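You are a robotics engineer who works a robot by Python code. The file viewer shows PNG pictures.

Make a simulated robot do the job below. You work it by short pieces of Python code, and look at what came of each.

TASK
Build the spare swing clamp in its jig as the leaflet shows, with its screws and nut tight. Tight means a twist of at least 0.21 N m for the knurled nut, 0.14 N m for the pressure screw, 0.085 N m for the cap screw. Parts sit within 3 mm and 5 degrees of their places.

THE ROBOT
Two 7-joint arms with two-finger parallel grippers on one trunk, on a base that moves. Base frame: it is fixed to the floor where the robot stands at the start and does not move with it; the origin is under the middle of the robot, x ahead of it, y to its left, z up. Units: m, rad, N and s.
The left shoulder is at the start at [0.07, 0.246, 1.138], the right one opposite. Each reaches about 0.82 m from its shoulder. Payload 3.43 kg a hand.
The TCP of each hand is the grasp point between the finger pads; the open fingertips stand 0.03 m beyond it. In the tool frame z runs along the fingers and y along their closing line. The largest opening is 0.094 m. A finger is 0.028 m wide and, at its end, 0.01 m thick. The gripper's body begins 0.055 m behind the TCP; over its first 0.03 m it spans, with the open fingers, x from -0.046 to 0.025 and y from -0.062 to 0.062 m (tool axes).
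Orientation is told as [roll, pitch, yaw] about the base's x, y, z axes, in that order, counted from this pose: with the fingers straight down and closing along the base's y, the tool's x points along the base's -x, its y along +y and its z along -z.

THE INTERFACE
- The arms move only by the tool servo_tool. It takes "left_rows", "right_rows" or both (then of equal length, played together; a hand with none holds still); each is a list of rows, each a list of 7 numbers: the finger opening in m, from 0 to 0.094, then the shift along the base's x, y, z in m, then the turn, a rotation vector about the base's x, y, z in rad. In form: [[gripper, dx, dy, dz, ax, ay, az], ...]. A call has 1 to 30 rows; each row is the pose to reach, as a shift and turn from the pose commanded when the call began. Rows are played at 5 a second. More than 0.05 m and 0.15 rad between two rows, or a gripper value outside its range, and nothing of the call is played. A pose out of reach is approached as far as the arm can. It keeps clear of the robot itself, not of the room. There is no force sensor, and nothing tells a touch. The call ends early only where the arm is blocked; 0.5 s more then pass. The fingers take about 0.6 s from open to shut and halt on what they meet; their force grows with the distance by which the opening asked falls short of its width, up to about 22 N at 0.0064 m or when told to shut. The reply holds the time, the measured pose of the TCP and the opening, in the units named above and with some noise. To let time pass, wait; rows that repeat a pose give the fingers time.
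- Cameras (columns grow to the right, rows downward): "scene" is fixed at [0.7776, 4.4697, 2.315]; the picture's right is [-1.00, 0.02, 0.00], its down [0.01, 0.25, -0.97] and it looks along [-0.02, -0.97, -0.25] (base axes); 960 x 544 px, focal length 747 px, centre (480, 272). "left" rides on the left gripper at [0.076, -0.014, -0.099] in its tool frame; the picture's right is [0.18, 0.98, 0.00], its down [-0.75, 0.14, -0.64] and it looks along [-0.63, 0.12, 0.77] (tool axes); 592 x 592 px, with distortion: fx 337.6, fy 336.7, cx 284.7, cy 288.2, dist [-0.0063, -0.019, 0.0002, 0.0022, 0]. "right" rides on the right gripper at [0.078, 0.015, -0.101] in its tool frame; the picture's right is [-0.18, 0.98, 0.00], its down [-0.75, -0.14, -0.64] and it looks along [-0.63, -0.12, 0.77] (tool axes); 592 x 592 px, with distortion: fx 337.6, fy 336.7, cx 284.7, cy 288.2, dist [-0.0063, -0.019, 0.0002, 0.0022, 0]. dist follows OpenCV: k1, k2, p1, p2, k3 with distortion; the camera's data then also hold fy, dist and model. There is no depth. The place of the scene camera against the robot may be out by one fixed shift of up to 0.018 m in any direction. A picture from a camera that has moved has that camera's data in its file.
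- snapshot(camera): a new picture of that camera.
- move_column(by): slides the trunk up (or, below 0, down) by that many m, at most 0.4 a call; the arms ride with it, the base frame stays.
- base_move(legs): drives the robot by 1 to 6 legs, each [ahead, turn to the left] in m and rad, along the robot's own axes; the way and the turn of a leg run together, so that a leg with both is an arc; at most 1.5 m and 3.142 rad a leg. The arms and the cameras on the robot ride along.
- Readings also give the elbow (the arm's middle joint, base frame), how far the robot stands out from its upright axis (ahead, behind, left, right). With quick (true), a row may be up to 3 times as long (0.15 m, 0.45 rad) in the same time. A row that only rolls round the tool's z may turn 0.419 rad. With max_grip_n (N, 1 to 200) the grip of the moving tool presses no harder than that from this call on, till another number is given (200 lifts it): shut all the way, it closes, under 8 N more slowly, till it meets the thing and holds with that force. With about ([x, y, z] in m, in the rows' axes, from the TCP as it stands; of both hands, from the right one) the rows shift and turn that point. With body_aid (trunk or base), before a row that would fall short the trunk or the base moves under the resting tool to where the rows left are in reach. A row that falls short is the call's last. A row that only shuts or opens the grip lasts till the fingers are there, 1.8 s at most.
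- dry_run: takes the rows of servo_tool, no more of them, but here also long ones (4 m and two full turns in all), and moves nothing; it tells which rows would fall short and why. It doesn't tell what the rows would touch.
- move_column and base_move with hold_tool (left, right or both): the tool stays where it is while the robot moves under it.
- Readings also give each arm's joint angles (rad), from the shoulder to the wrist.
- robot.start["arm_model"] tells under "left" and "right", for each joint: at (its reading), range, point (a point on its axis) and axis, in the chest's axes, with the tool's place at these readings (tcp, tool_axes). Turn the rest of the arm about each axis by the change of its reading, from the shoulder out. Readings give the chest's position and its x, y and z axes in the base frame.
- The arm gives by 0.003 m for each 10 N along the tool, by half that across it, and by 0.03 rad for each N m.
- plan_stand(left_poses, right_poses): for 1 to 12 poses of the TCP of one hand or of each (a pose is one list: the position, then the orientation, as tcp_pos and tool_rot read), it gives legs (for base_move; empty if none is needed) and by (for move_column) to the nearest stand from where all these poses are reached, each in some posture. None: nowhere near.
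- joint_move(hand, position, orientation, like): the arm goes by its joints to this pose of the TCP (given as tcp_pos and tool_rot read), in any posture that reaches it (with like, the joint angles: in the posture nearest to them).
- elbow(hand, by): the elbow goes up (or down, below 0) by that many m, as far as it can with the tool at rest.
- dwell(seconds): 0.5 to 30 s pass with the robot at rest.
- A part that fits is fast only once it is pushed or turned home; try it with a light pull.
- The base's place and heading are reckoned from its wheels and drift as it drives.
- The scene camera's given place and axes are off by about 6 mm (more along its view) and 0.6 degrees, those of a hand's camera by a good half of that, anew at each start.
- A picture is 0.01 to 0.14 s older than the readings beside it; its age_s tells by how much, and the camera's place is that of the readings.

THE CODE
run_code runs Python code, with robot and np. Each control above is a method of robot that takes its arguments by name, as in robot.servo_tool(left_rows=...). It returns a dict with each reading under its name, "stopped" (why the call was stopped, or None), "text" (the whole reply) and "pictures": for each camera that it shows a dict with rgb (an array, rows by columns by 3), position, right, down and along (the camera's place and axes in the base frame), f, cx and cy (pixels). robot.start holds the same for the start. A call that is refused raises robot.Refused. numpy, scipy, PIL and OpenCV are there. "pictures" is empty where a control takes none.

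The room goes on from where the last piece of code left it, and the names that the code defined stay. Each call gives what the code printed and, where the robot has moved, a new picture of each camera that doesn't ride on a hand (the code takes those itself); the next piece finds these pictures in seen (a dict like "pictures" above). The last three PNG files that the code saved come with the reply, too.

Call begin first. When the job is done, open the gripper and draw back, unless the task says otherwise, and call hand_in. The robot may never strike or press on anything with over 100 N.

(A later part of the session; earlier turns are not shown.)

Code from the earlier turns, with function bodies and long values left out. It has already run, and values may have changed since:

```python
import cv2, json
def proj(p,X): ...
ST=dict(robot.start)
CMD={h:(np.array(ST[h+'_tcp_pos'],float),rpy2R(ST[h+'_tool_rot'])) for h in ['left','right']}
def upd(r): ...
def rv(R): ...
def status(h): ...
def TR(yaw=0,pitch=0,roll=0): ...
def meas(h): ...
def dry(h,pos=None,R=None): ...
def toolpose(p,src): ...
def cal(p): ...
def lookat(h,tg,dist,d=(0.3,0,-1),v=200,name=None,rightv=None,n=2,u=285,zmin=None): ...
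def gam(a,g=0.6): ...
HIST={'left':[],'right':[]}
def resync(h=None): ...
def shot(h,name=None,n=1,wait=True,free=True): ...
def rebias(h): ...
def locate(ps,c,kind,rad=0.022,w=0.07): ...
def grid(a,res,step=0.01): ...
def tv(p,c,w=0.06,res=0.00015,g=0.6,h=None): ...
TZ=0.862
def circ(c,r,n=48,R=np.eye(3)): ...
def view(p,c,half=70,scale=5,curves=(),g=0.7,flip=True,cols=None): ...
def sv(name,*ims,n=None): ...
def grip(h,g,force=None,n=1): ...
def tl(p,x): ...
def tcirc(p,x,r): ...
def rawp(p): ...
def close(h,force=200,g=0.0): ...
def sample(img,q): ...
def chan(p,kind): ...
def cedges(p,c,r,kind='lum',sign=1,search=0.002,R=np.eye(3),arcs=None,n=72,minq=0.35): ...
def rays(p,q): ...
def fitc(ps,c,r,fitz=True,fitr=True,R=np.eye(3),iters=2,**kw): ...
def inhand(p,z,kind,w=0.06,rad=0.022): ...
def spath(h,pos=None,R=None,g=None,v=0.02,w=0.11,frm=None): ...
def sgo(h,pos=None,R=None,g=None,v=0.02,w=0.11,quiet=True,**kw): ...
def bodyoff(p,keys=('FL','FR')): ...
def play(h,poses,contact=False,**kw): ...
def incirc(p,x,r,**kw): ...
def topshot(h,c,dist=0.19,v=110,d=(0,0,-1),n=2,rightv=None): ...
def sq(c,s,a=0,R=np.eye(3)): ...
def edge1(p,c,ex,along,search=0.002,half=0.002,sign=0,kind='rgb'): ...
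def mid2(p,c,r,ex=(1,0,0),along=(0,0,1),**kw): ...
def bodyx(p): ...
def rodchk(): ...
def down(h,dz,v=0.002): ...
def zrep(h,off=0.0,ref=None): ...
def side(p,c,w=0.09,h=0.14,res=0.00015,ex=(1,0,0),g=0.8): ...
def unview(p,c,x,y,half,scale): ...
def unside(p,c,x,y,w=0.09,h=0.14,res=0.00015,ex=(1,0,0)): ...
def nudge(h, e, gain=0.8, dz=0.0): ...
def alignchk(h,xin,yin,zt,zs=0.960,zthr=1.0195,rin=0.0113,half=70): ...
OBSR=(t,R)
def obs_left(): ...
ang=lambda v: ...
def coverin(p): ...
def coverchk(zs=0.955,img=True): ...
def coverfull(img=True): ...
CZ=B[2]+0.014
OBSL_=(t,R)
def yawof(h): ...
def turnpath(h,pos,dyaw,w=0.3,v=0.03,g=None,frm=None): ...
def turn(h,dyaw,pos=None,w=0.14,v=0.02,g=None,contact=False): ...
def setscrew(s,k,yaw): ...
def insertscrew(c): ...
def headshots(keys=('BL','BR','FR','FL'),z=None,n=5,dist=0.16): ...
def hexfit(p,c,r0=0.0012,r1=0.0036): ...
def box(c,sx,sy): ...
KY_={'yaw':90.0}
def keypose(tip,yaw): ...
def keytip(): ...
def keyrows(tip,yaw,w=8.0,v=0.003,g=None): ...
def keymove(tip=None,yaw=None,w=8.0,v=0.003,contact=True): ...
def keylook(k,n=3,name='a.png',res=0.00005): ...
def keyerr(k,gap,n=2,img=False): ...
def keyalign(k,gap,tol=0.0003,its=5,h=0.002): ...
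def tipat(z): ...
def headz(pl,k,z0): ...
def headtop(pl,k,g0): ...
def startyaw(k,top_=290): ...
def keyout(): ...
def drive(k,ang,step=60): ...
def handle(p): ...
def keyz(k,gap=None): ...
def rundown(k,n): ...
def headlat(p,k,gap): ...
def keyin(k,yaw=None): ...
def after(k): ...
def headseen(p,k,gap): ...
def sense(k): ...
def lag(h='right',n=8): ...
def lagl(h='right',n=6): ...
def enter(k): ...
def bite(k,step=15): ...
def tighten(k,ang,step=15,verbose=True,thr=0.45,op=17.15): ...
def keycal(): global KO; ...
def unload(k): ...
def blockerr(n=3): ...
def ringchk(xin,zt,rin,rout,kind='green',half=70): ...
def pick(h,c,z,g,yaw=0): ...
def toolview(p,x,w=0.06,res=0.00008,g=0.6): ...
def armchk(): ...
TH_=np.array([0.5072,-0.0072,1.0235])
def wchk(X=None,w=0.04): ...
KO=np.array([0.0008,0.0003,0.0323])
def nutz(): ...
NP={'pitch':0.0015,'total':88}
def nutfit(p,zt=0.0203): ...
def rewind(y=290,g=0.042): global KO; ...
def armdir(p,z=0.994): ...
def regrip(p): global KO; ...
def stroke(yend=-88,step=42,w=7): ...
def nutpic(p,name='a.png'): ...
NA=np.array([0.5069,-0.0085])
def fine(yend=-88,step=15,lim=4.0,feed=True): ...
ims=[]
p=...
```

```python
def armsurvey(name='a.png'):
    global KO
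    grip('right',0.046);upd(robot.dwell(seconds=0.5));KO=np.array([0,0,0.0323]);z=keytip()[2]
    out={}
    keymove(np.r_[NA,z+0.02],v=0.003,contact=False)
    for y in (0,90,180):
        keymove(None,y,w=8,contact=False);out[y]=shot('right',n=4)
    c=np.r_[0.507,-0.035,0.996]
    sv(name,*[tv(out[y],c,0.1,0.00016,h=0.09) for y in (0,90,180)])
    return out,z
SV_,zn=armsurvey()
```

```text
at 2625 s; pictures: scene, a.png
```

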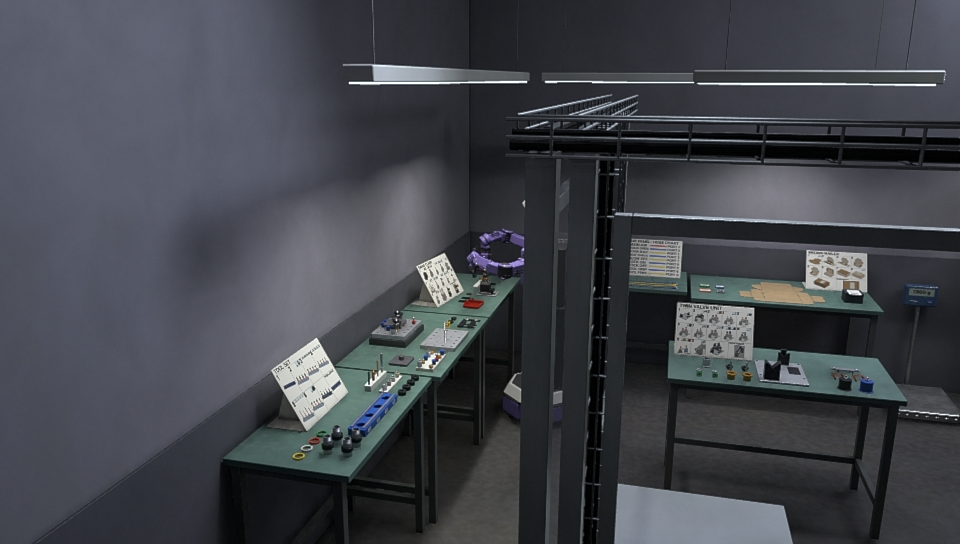

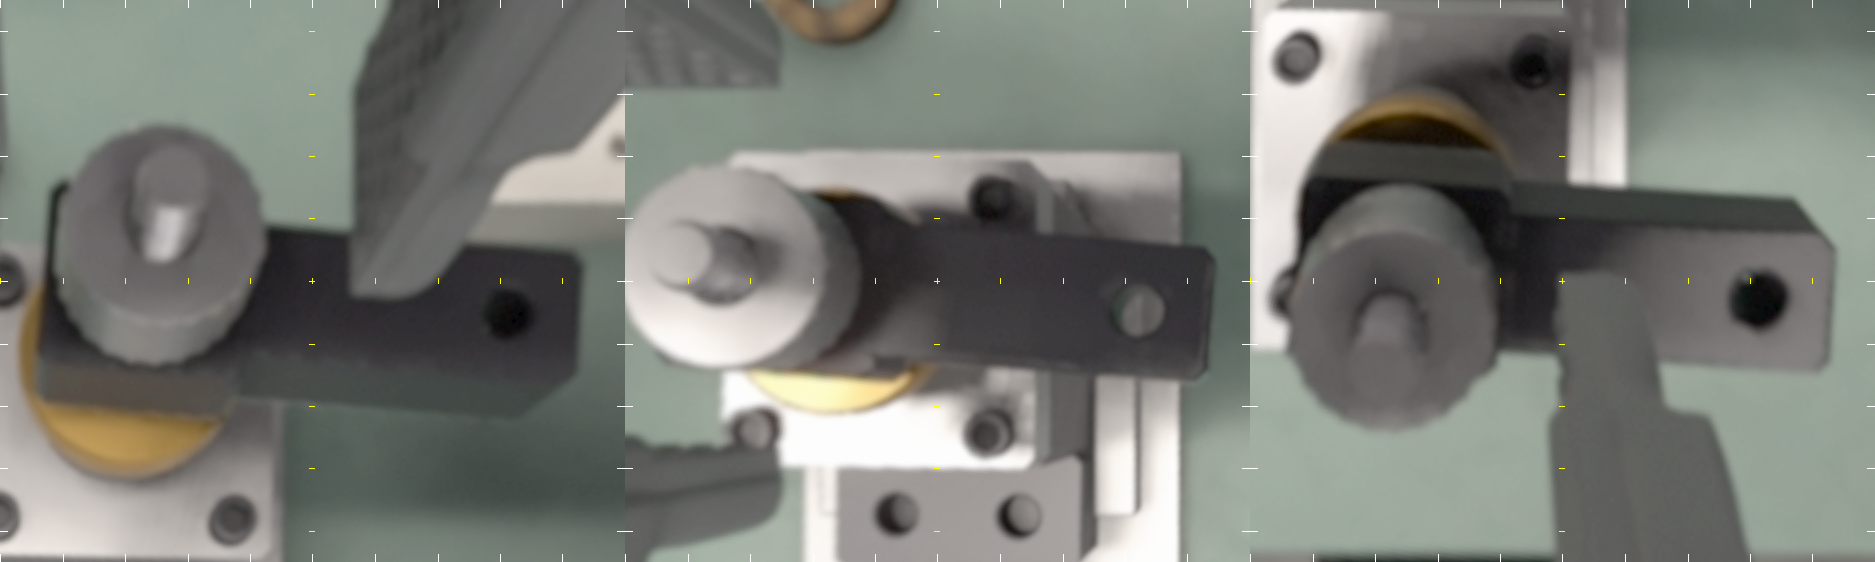

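```python
keymove(None,125,w=8,contact=False);keymove(np.r_[NA,zn+0.0003],v=0.002,contact=False)
p=shot('right',n=3,free=False);regrip(p)
def knurl(p,z=0.027):
    t,R=p['tool'];x0=KO[0];a=np.radians(np.linspace(-70,70,560));zs=np.linspace(0.019,0.034,120)
    X=np.stack([x0+0.0148*np.cos(a)[None,:]+0*zs[:,None],0.0148*np.sin(a)[None,:]+0*zs[:,None],zs[:,None]+0*a[None,:]],-1)
    q=proj(p,t+X.reshape(-1,3)@R.T).reshape(120,560,2).astype(np.float32)
    im=cv2.remap(p['rgb'],q[...,0],q[...,1],cv2.INTER_CUBIC).astype(np.float32)
    m=im.mean(2);hp=m-cv2.GaussianBlur(m,(0,0),sigmaX=30,sigmaY=1)
    return np.hstack([gam(im.clip(0,255).astype(np.uint8),0.6),np.repeat(np.clip(128+hp*14,0,255).astype(np.uint8)[...,None],3,2)])
KN=[knurl(shot('right',n=5,free=False))]
for i in range(7):
    keymove(None,KY_['yaw']-5,w=2.5);l=lagl(n=3);p=shot('right',n=5,free=False);KN.append(knurl(p));NP['total']+=5
    print(KY_['yaw'],l,round((tl(p,KO)[2]-0.9995)*1000,1))
sv('b.png',*KN,n=1);nutpic(p)
```

```text
nut in hand [ 1.35 -0.63 20.3 ] axis [ 0.5075 -0.0089  1.0006]
held [ 1.17  0.25 20.3 ] 14.75 0.0293
120 [[0.68, 0.45, 0.28], [29.3, 29.3, 29.3]] 1.5
115 [[0.75, 0.35, 0.35], [29.3, 29.3, 29.3]] 1.7
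110 [[0.48, 0.37, 0.37], [29.3, 29.3, 29.3]] 0.9
105 [[0.27, 0.04, 0.27], [29.4, 29.4, 29.4]] 0.2
100 [[0.45, 0.28, 0.28], [29.3, 28.8, 28.8]] 0.7
95 [[0.24, 0.07, 0.07], [29.0, 28.6, 28.6]] 0.9
90 [[0.6, 0.37, 0.37], [28.5, 28.3, 28.3]] 0.8
at 2654 s; pictures: scene, b.png, a.png
```

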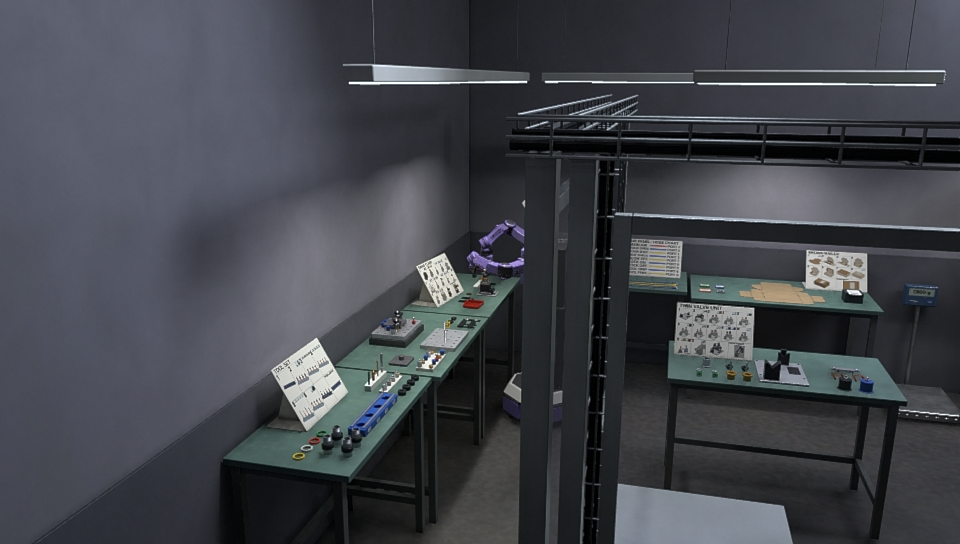

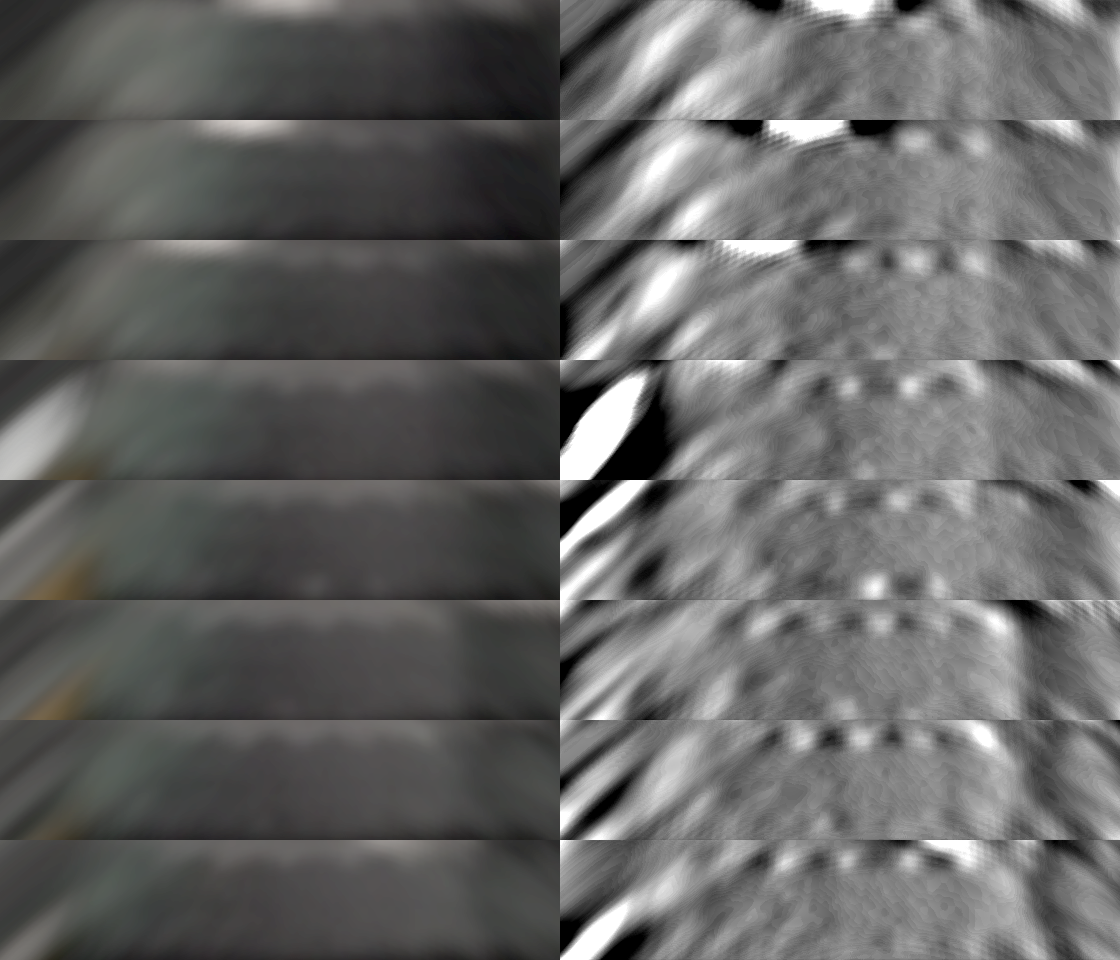

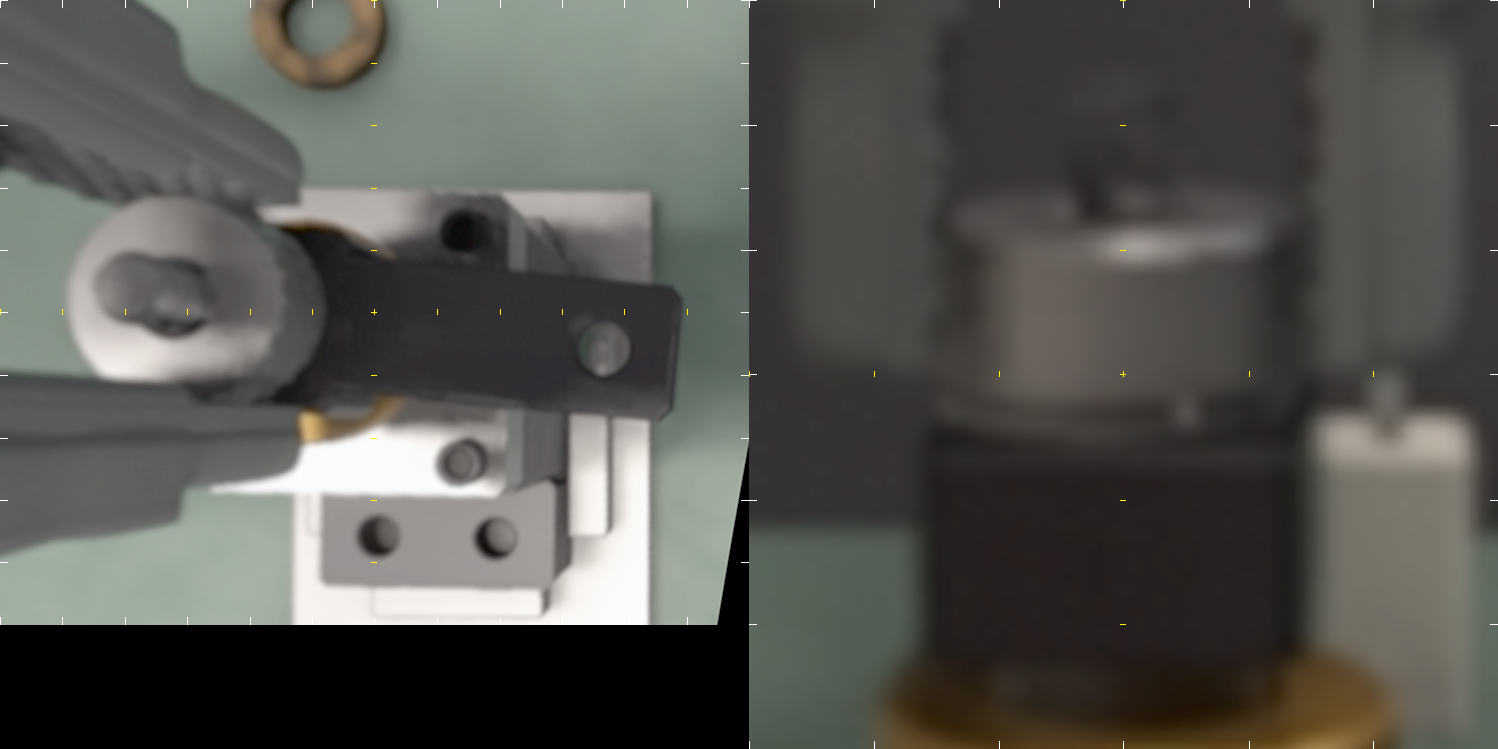

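```python
grip('right',0.042);upd(robot.dwell(seconds=0.5));KO=np.array([0,0,0.0323])
keymove(np.r_[NA,zn+0.0003],125,w=6,contact=False)
p=shot('right',n=3,free=False);x,r_,q_=nutfit(p);print((x*1000).round(2))
close('right');KO=np.array([np.clip(x[0],-0.001,0.001),0,0.0323])
keymove(keytip()-[0,0,0.0035],v=0.001);print('pressed',lagl(n=3));nutz()
KN=[knurl(shot('right',n=5,free=False))]
for d in (-2,-3,-5,-5,-5,1,0.5,0.5):
    keymove(None,KY_['yaw']+d,w=2.5);l=lagl(n=4);p=shot('right',n=5,free=False);KN.append(knurl(p))
    print(KY_['yaw'],l,round((tl(p,KO)[2]-keytip()[2])*1000,1))
sv('b.png',*KN,n=1);nutpic(p)
```

```text
[ 1.23 -1.03 20.3 ]
pressed [[0.21, 0.21, 0.21], [28.6, 28.6, 28.6]]
  yaw 125 nut z 1.2 cmd -2.4 dxy [-0.2  0.7] open 0.0286 dyaw 0.2
123 [[0.26, 0.09, 0.09, 0.09], [28.6, 28.6, 28.6, 28.6]] 3.4
120 [[0.51, 0.39, 0.28, 0.28], [28.6, 28.6, 28.6, 28.6]] 2.5
115 [[0.47, 0.18, 0.01, 0.01], [28.6, 28.6, 28.6, 28.6]] 2.8
110 [[0.54, 0.19, 0.19, 0.19], [28.6, 28.6, 28.6, 28.6]] 3.0
105 [[0.67, 0.32, 0.21, 0.21], [28.6, 28.6, 28.6, 28.6]] 2.8
106 [[-0.1, 0.01, 0.01, 0.01], [28.6, 28.6, 28.6, 28.6]] 2.0
106.5 [[-0.2, 0.03, 0.03, 0.08], [28.6, 28.6, 28.6, 28.6]] 2.7
107.0 [[-0.01, 0.1, 0.1, 0.1], [28.6, 28.6, 28.6, 28.6]] 2.3
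at 2688 s; pictures: scene, b.png, a.png
```

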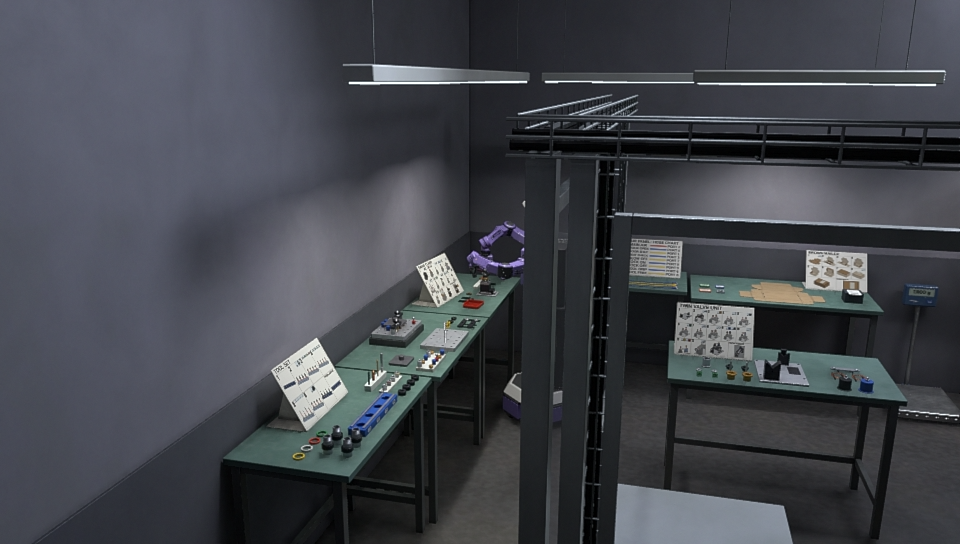

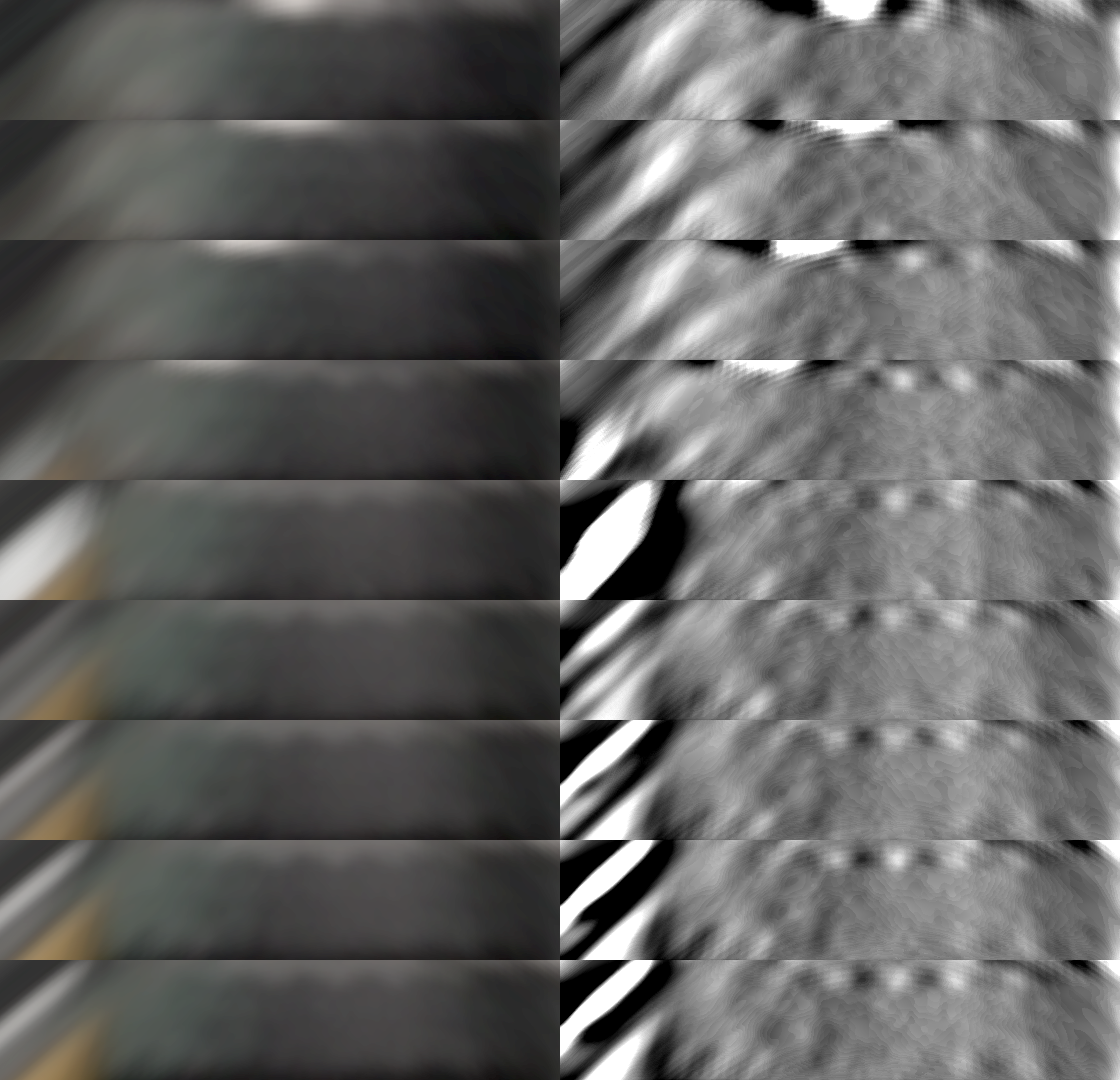

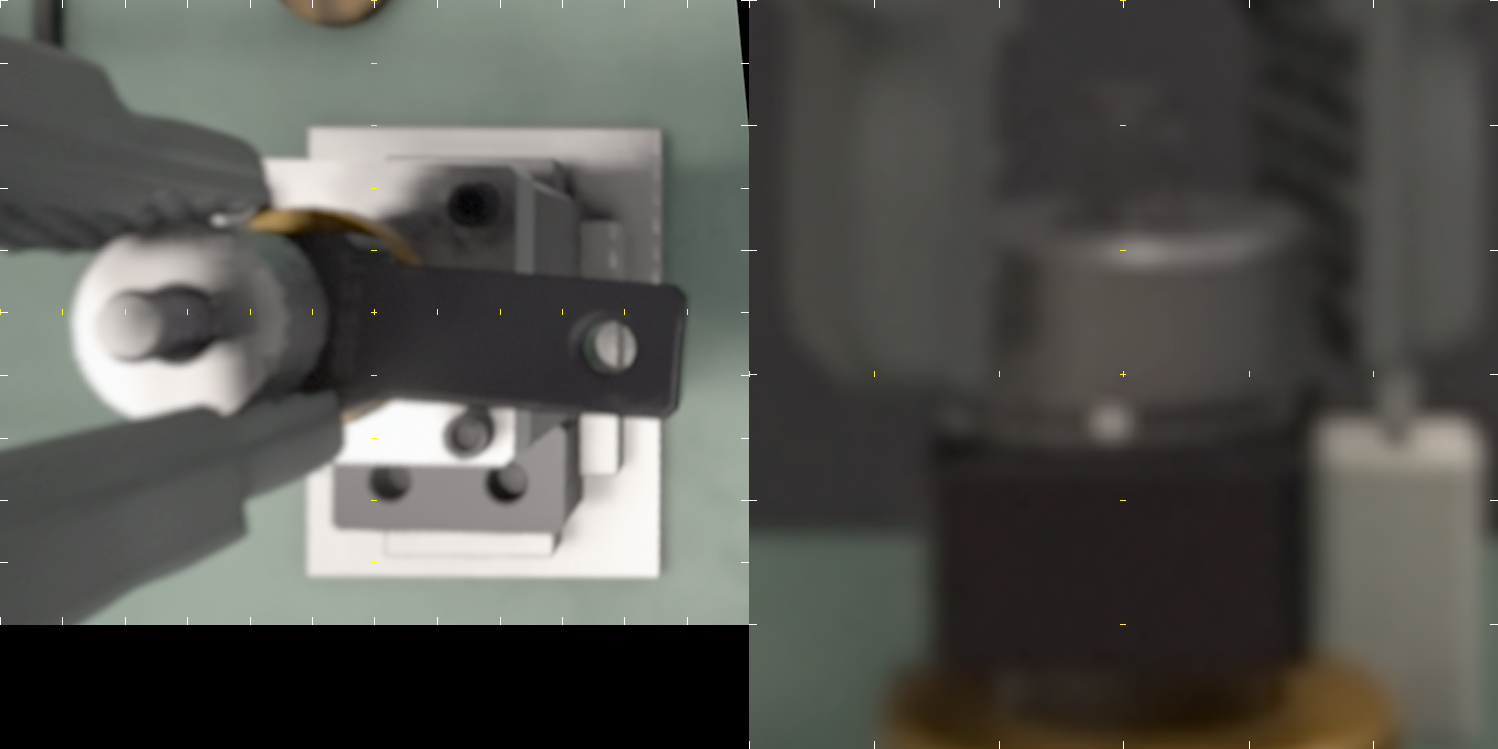

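```python
def knphase(p):
    t,R=p['tool'];x,r_,q_=nutfit(p);a=np.radians(np.linspace(-25,35,241));zs=np.linspace(0.0205,0.0228,10)
    X=np.stack([x[0]+0.0146*np.cos(a)[None,:]+0*zs[:,None],x[1]+0.0146*np.sin(a)[None,:]+0*zs[:,None],zs[:,None]+0*a[None,:]],-1)
    m=sample(p['rgb'].astype(np.float32),proj(p,t+X.reshape(-1,3)@R.T).reshape(10,241,2)).mean(2).mean(0)
    m=m-np.polyval(np.polyfit(a,m,3),a);w=np.hanning(len(a));zc=(m*w*np.exp(-1j*24*a)).sum()/w.sum()
    return round(float(np.degrees(-np.angle(zc)/24)),1),round(float(abs(zc)),2)
def twist(y0=112,d=8,zc=None):
    global KO
    grip('right',0.04);KO=np.array([0,0,0.0323]);z=zn+0.0003 if zc is None else zc
    keymove(np.r_[keytip()[:2],z+0.002],y0,w=6,contact=False);keymove(np.r_[keytip()[:2],z],contact=False)
    p=shot('right',n=3,free=False);x,r_,q_=nutfit(p)
    if np.linalg.norm(x[:2])>0.0007:
        e=-(CMD['right'][1]@np.r_[x[:2],0])[:2];nudge('right',e,gain=0.8);p=shot('right',n=3,free=False);x,r_,q_=nutfit(p)
    close('right');KO=np.array([np.clip(x[0],-0.001,0.001),0,0.0323])
    p=shot('right',n=4,free=False);k0=knphase(p);l0=np.degrees(rv(meas('right')[1]@CMD['right'][1].T)[2])
    keymove(None,KY_['yaw']-d,w=8);l=lagl(n=3);p=shot('right',n=4,wait=False,free=False);k1=knphase(p)
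    print('off',(x[:2]*1000).round(1),'lag0',round(l0,2),'lag',l[0],'open',l[1][0],'knurl',k0,k1,'slip',round((k0[0]-k1[0]+3)%15-3,1),'of',d)
    return p
# the same move with open fingers, as a baseline
grip('right',0.04);KO=np.array([0,0,0.0323]);keymove(np.r_[NA,zn+0.0003],112,w=6,contact=False)
for i in range(2):
    keymove(None,112,contact=False);upd(robot.dwell(seconds=1.5));keymove(None,104,w=8);print('free',lagl(n=3)[0])
for i in range(5):p=twist()
nutpic(p)
```

```text
free [0.01, -0.11, -0.11]
free [0.12, 0.12, 0.12]
off [-0.1  0.1] lag0 -0.03 lag [0.52, 0.18, 0.06] open 28.4 knurl (2.9, 1.04) (-1.1, 1.72) slip 4.0 of 8
off [-0.2 -0.7] lag0 0.43 lag [0.46, 0.18, 0.06] open 28.6 knurl (6.5, 1.22) (-0.5, 1.5) slip 7.0 of 8
off [-0.5 -0.4] lag0 0.26 lag [0.41, 0.01, -0.11] open 28.4 knurl (-7.2, 1.08) (1.0, 1.62) slip 6.8 of 8
off [ 0. -0.] lag0 0.2 lag [0.52, 0.35, 0.35] open 28.5 knurl (-5.9, 1.19) (1.5, 1.42) slip 7.6 of 8
off [-0.4 -0.3] lag0 0.14 lag [0.29, 0.18, 0.18] open 28.7 knurl (-5.8, 1.31) (2.1, 1.5) slip 7.1 of 8
at 2735 s; pictures: scene, a.png
```

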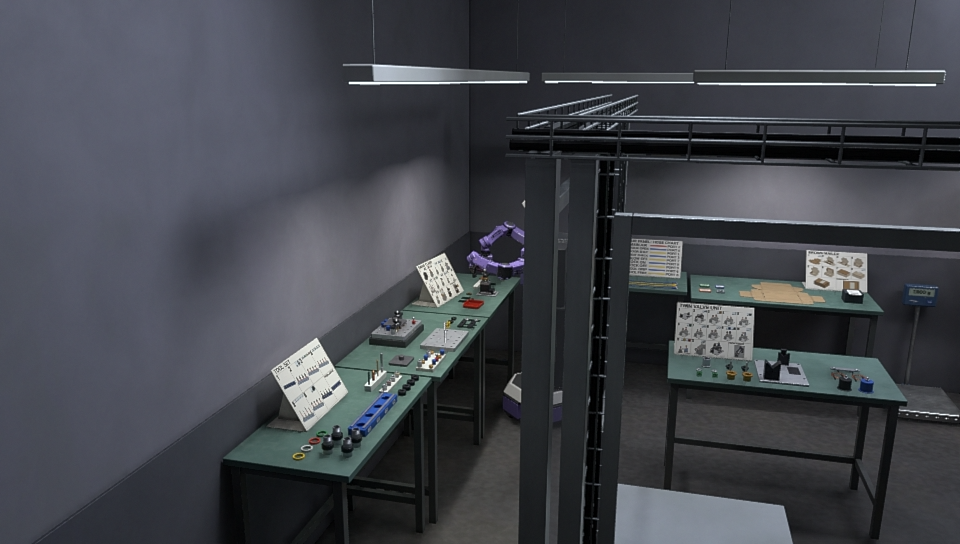

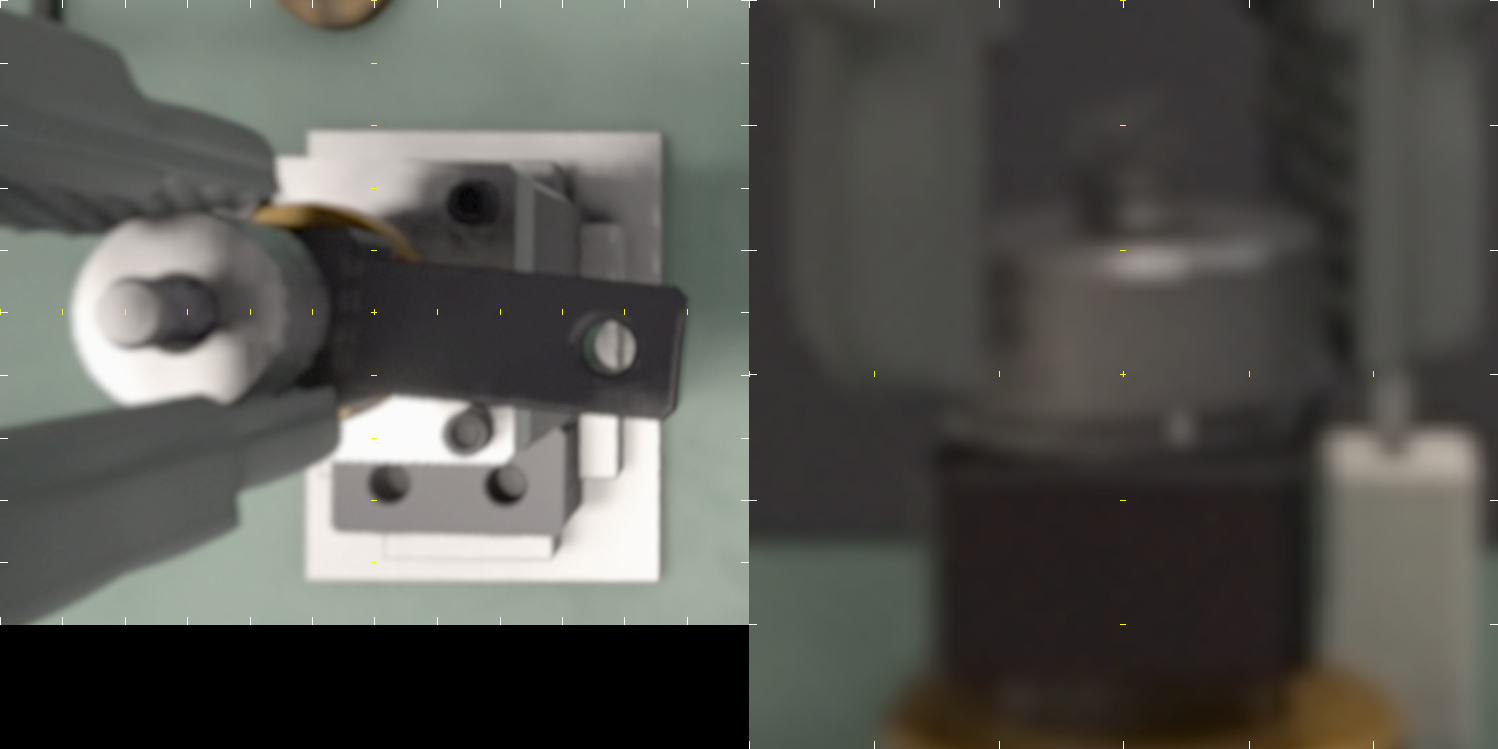

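```python
grip('right',0.046);upd(robot.dwell(seconds=0.5));KO=np.array([0,0,0.0323])
keymove(np.r_[keytip()[:2],1.036],v=0.004,contact=False);keymove(None,85,contact=False)
def armmeas(p,z=0.9965):
    """direction of the bar (deg, + = counter-clockwise from -y) from its two long edges, and the small hole"""
    o=[]
    for yy in (-0.040,-0.074):
        x0=NA[0]+(yy-NA[1])*np.tan(np.radians(-ADIR['v']))
        m=mid2(p,[x0,yy,z],0.0108,ex=(1,0,0),along=(0,1,0),half=0.002,search=0.003,kind='lum',sign=1);o.append((x0+m[0],m[1]))
    return round(float(np.degrees(np.arctan2(o[1][0]-o[0][0],0.034))),2),np.round(o,4).tolist()
ADIR={'v':-5.0}
sgo('right',[0.505,-0.02,1.075],v=0.01);p=shot('right',n=4);print(armmeas(p))
sv('a.png',tv(p,np.r_[0.507,-0.035,0.9965],0.11,0.00012,h=0.09),tv(p,np.r_[0.507,-0.02,CZ],0.11,0.00012,h=0.09))
```

```text
(-7.9, [[0.505, 0.0248], [0.5003, 0.0217]])
at 2741 s; pictures: scene, a.png
```

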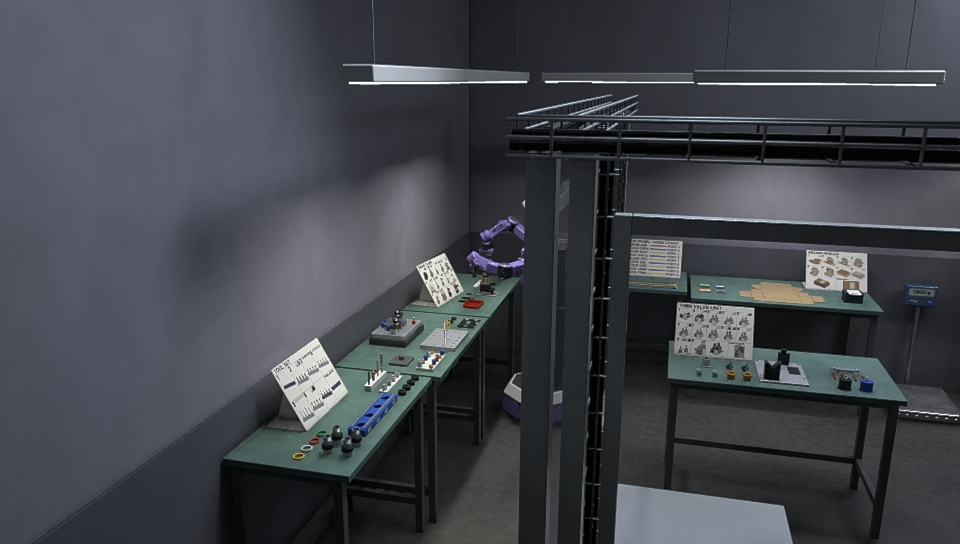

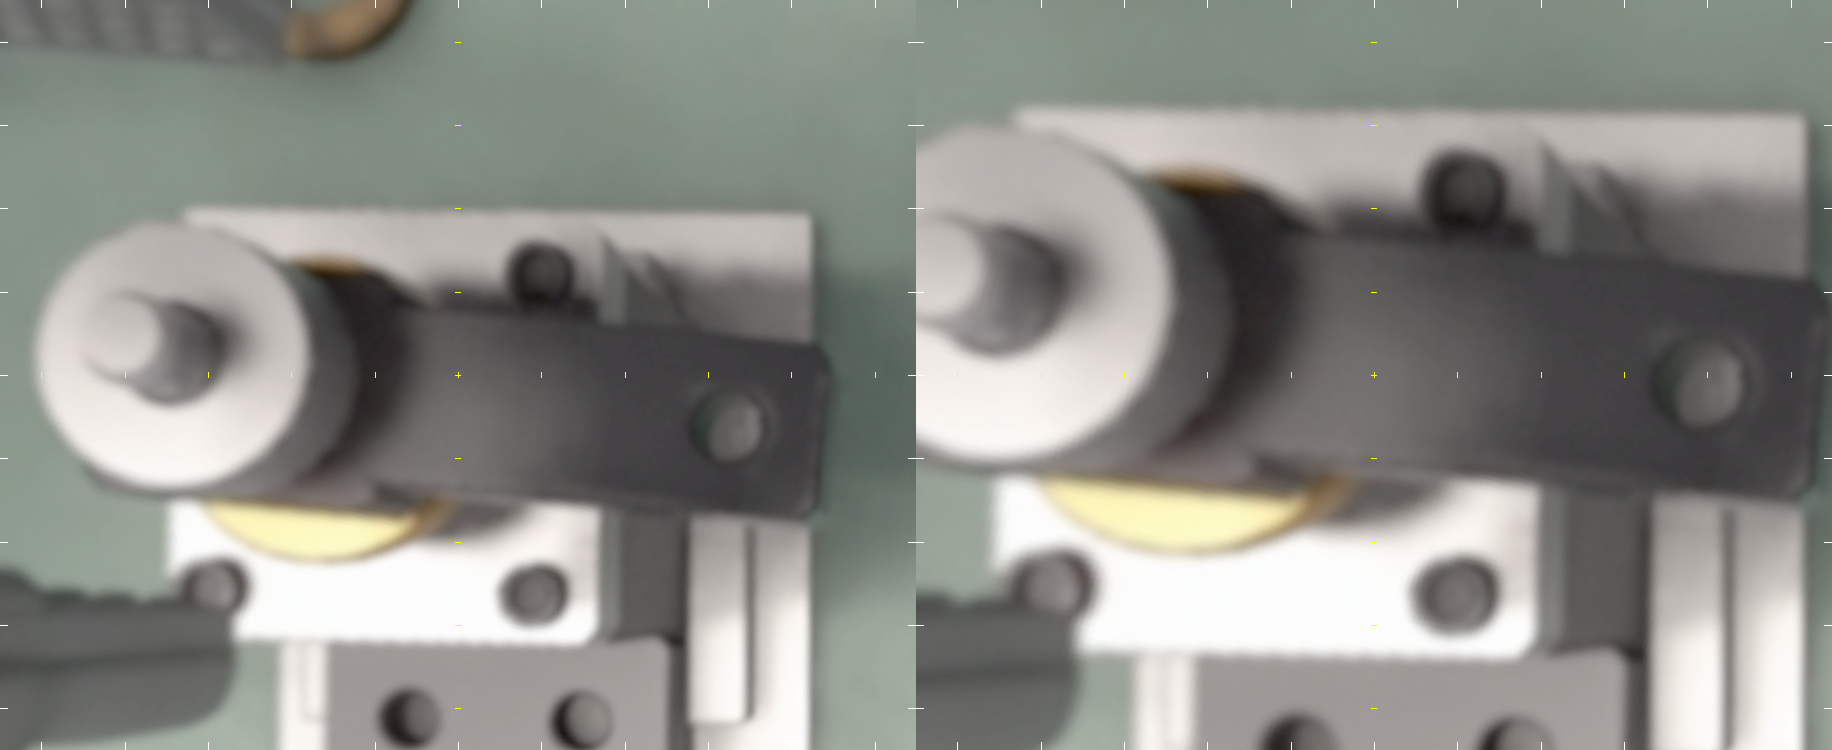

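```python
RA=np.array([0.5066,-0.0090])
gp=np.r_[0.5029,-0.050,1.012]
sgo('right',np.r_[gp[:2],1.075],TR(85),g=0.04,v=0.01);sgo('right',gp,v=0.008)
p=shot('right',n=3,free=False);im0=toolview(p,[0.005,0,0.0155],w=0.06,res=0.0001)
print(close('right'));KY_['yaw']=85
KO=CMD['right'][1].T@(np.r_[RA,0.982]-CMD['right'][0]);print(KO)
def hl():
    p=shot('right',n=3,free=False);t,R=p['tool'];print(KY_['yaw'],'dxy',((t-CMD['right'][0])*1000).round(1),'dyaw',round(np.degrees(rv(R@CMD['right'][1].T)[2]),2),'open',ST['right_opening']);return p
p=hl()
for i in range(4):
    keymove(None,KY_['yaw']+1.05,w=1.1);p=hl()
sv('a.png',im0,toolview(p,[0.005,0,0.0155],w=0.06,res=0.0001),tv(p,np.r_[0.507,-0.035,0.9965],0.11,0.00018,h=0.09))
```

```text
0.0223
[-0.0412 -0.0001  0.03  ]
85 dxy [-0.4 -0.9 -1.3] dyaw 0.23 open 0.0223
86.05 dxy [ 0.  -0.3 -1. ] dyaw 0.17 open 0.0223
87.1 dxy [-0.6 -0.4 -1. ] dyaw 0.11 open 0.0218
88.14999999999999 dxy [ 0.5 -0.3 -0.7] dyaw 0.05 open 0.0218
89.19999999999999 dxy [ 0.2 -0.4 -0.7] dyaw -0.07 open 0.0218
at 2752 s; pictures: scene, a.png
```

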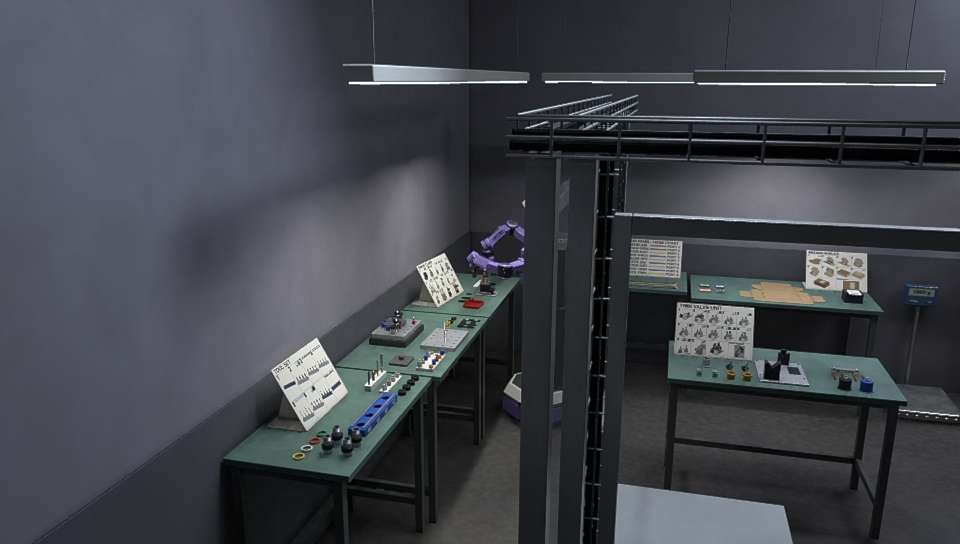

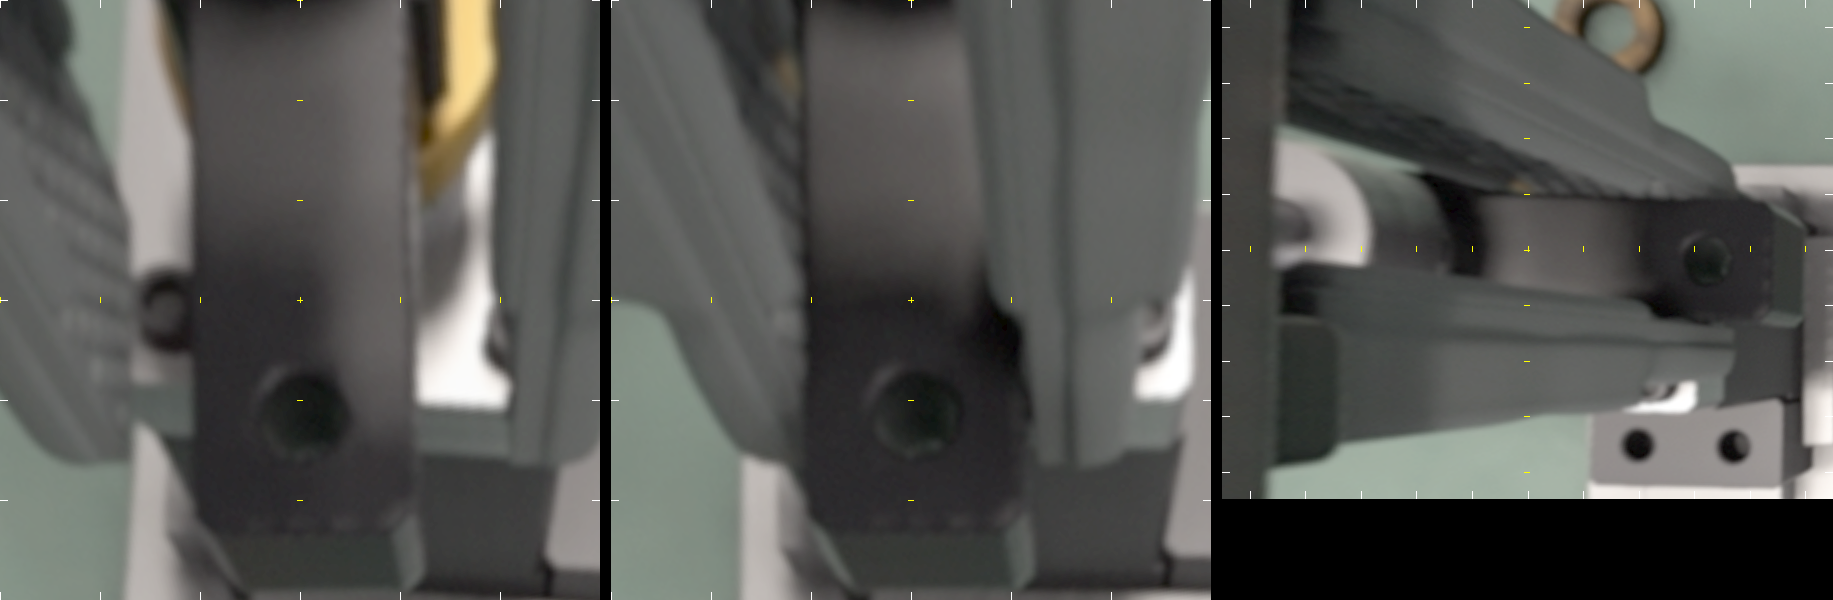

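```python
grip('right',0.03);upd(robot.dwell(seconds=0.5));grip('right',0.046)
sgo('right',np.r_[CMD['right'][0][:2],1.075],v=0.01);sgo('right',[0.505,-0.02,1.075],TR(85),v=0.01);p=shot('right',n=4)
pl=shot('left',n=5,wait=False,free=False)
sv('a.png',tv(p,np.r_[0.507,-0.035,0.9965],0.11,0.00012,h=0.09),side(pl,np.r_[TH_[:2],0.99],h=0.09,w=0.08,res=0.0001,ex=(-1,0,0)))
```

```text
at 2758 s; pictures: scene, a.png
```

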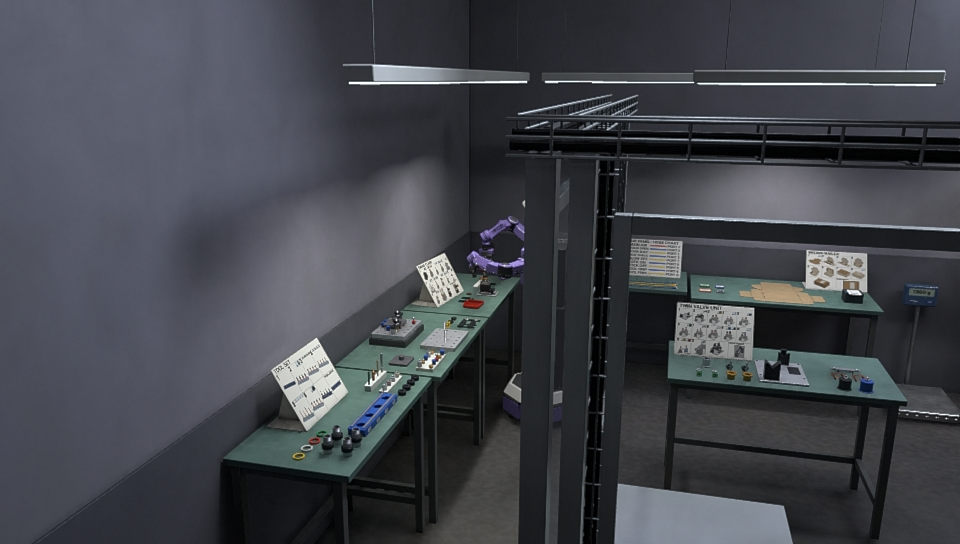

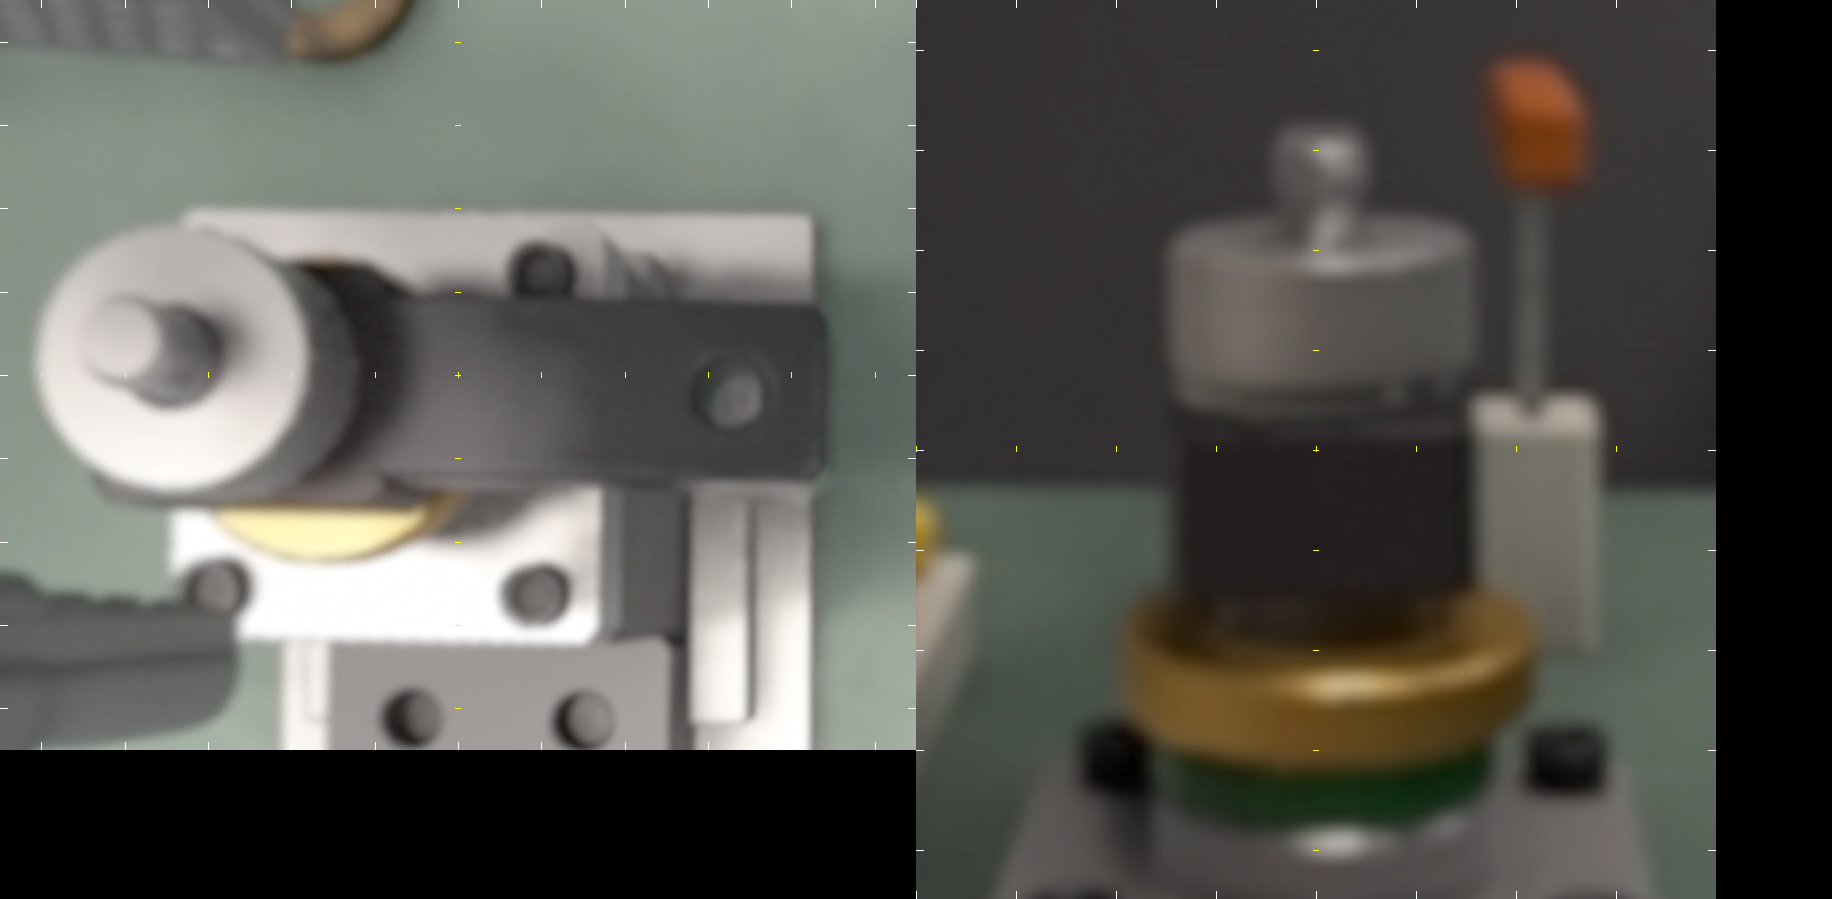

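```python
print(OBSR,OBSL_)
sgo('right',[0.51,-0.12,1.085],g=0.094,v=0.02);sgo('right',[0.51,-0.2,1.08],TR(70,-20),v=0.02)
print(dry('right',*OBSR)[:100]);sgo('right',*OBSR,v=0.015);status('right')
sgo('left',[0.5,0.2,1.08],TR(-60,-10),v=0.015);sgo('left',[0.52,0.2,1.08],TR(0),v=0.015)
C0=np.array([0.550,0.176,TZ+0.012])
sgo('left',[C0[0]+0.05,C0[1],1.05],g=0.05,v=0.02);pc1=shot('left',n=4);pc1=shot('left',n=4)
print(HIST['left'][-1]*1000)
sv('a.png',gam(pc1['rgb'],0.7),tv(pc1,C0,0.05,0.00008))
```

```text
(array([ 0.5072, -0.1408,  1.0604]), array([[ 0.1812, -0.9835,  0.0013],
       [-0.6316, -0.1153,  0.7667],
       [-0.7539, -0.1397, -0.642 ]])) (array([0.5075, 0.1514, 1.0632]), array([[ 0.1837,  0.983 ,  0.0022],
       [ 0.6164, -0.1135, -0.7792],
       [-0.7657,  0.1445, -0.6268]]))
every row is in reach
right pos [ 0.5062 -0.1422  1.0608] rpy [-12.7 -48.9 106.2] open 0.0935 err mm [-1.  -1.4  0.4] deg [ 0.08 -0.24 -0.05] q [ 1.9   1.29  1.31  2.17 -0.5  -1.11 -0.82] stop None
[-0.452  -0.0175 -1.3513 -3.7234  0.1771  1.554 ]
at 2773 s; pictures: scene, a.png
```

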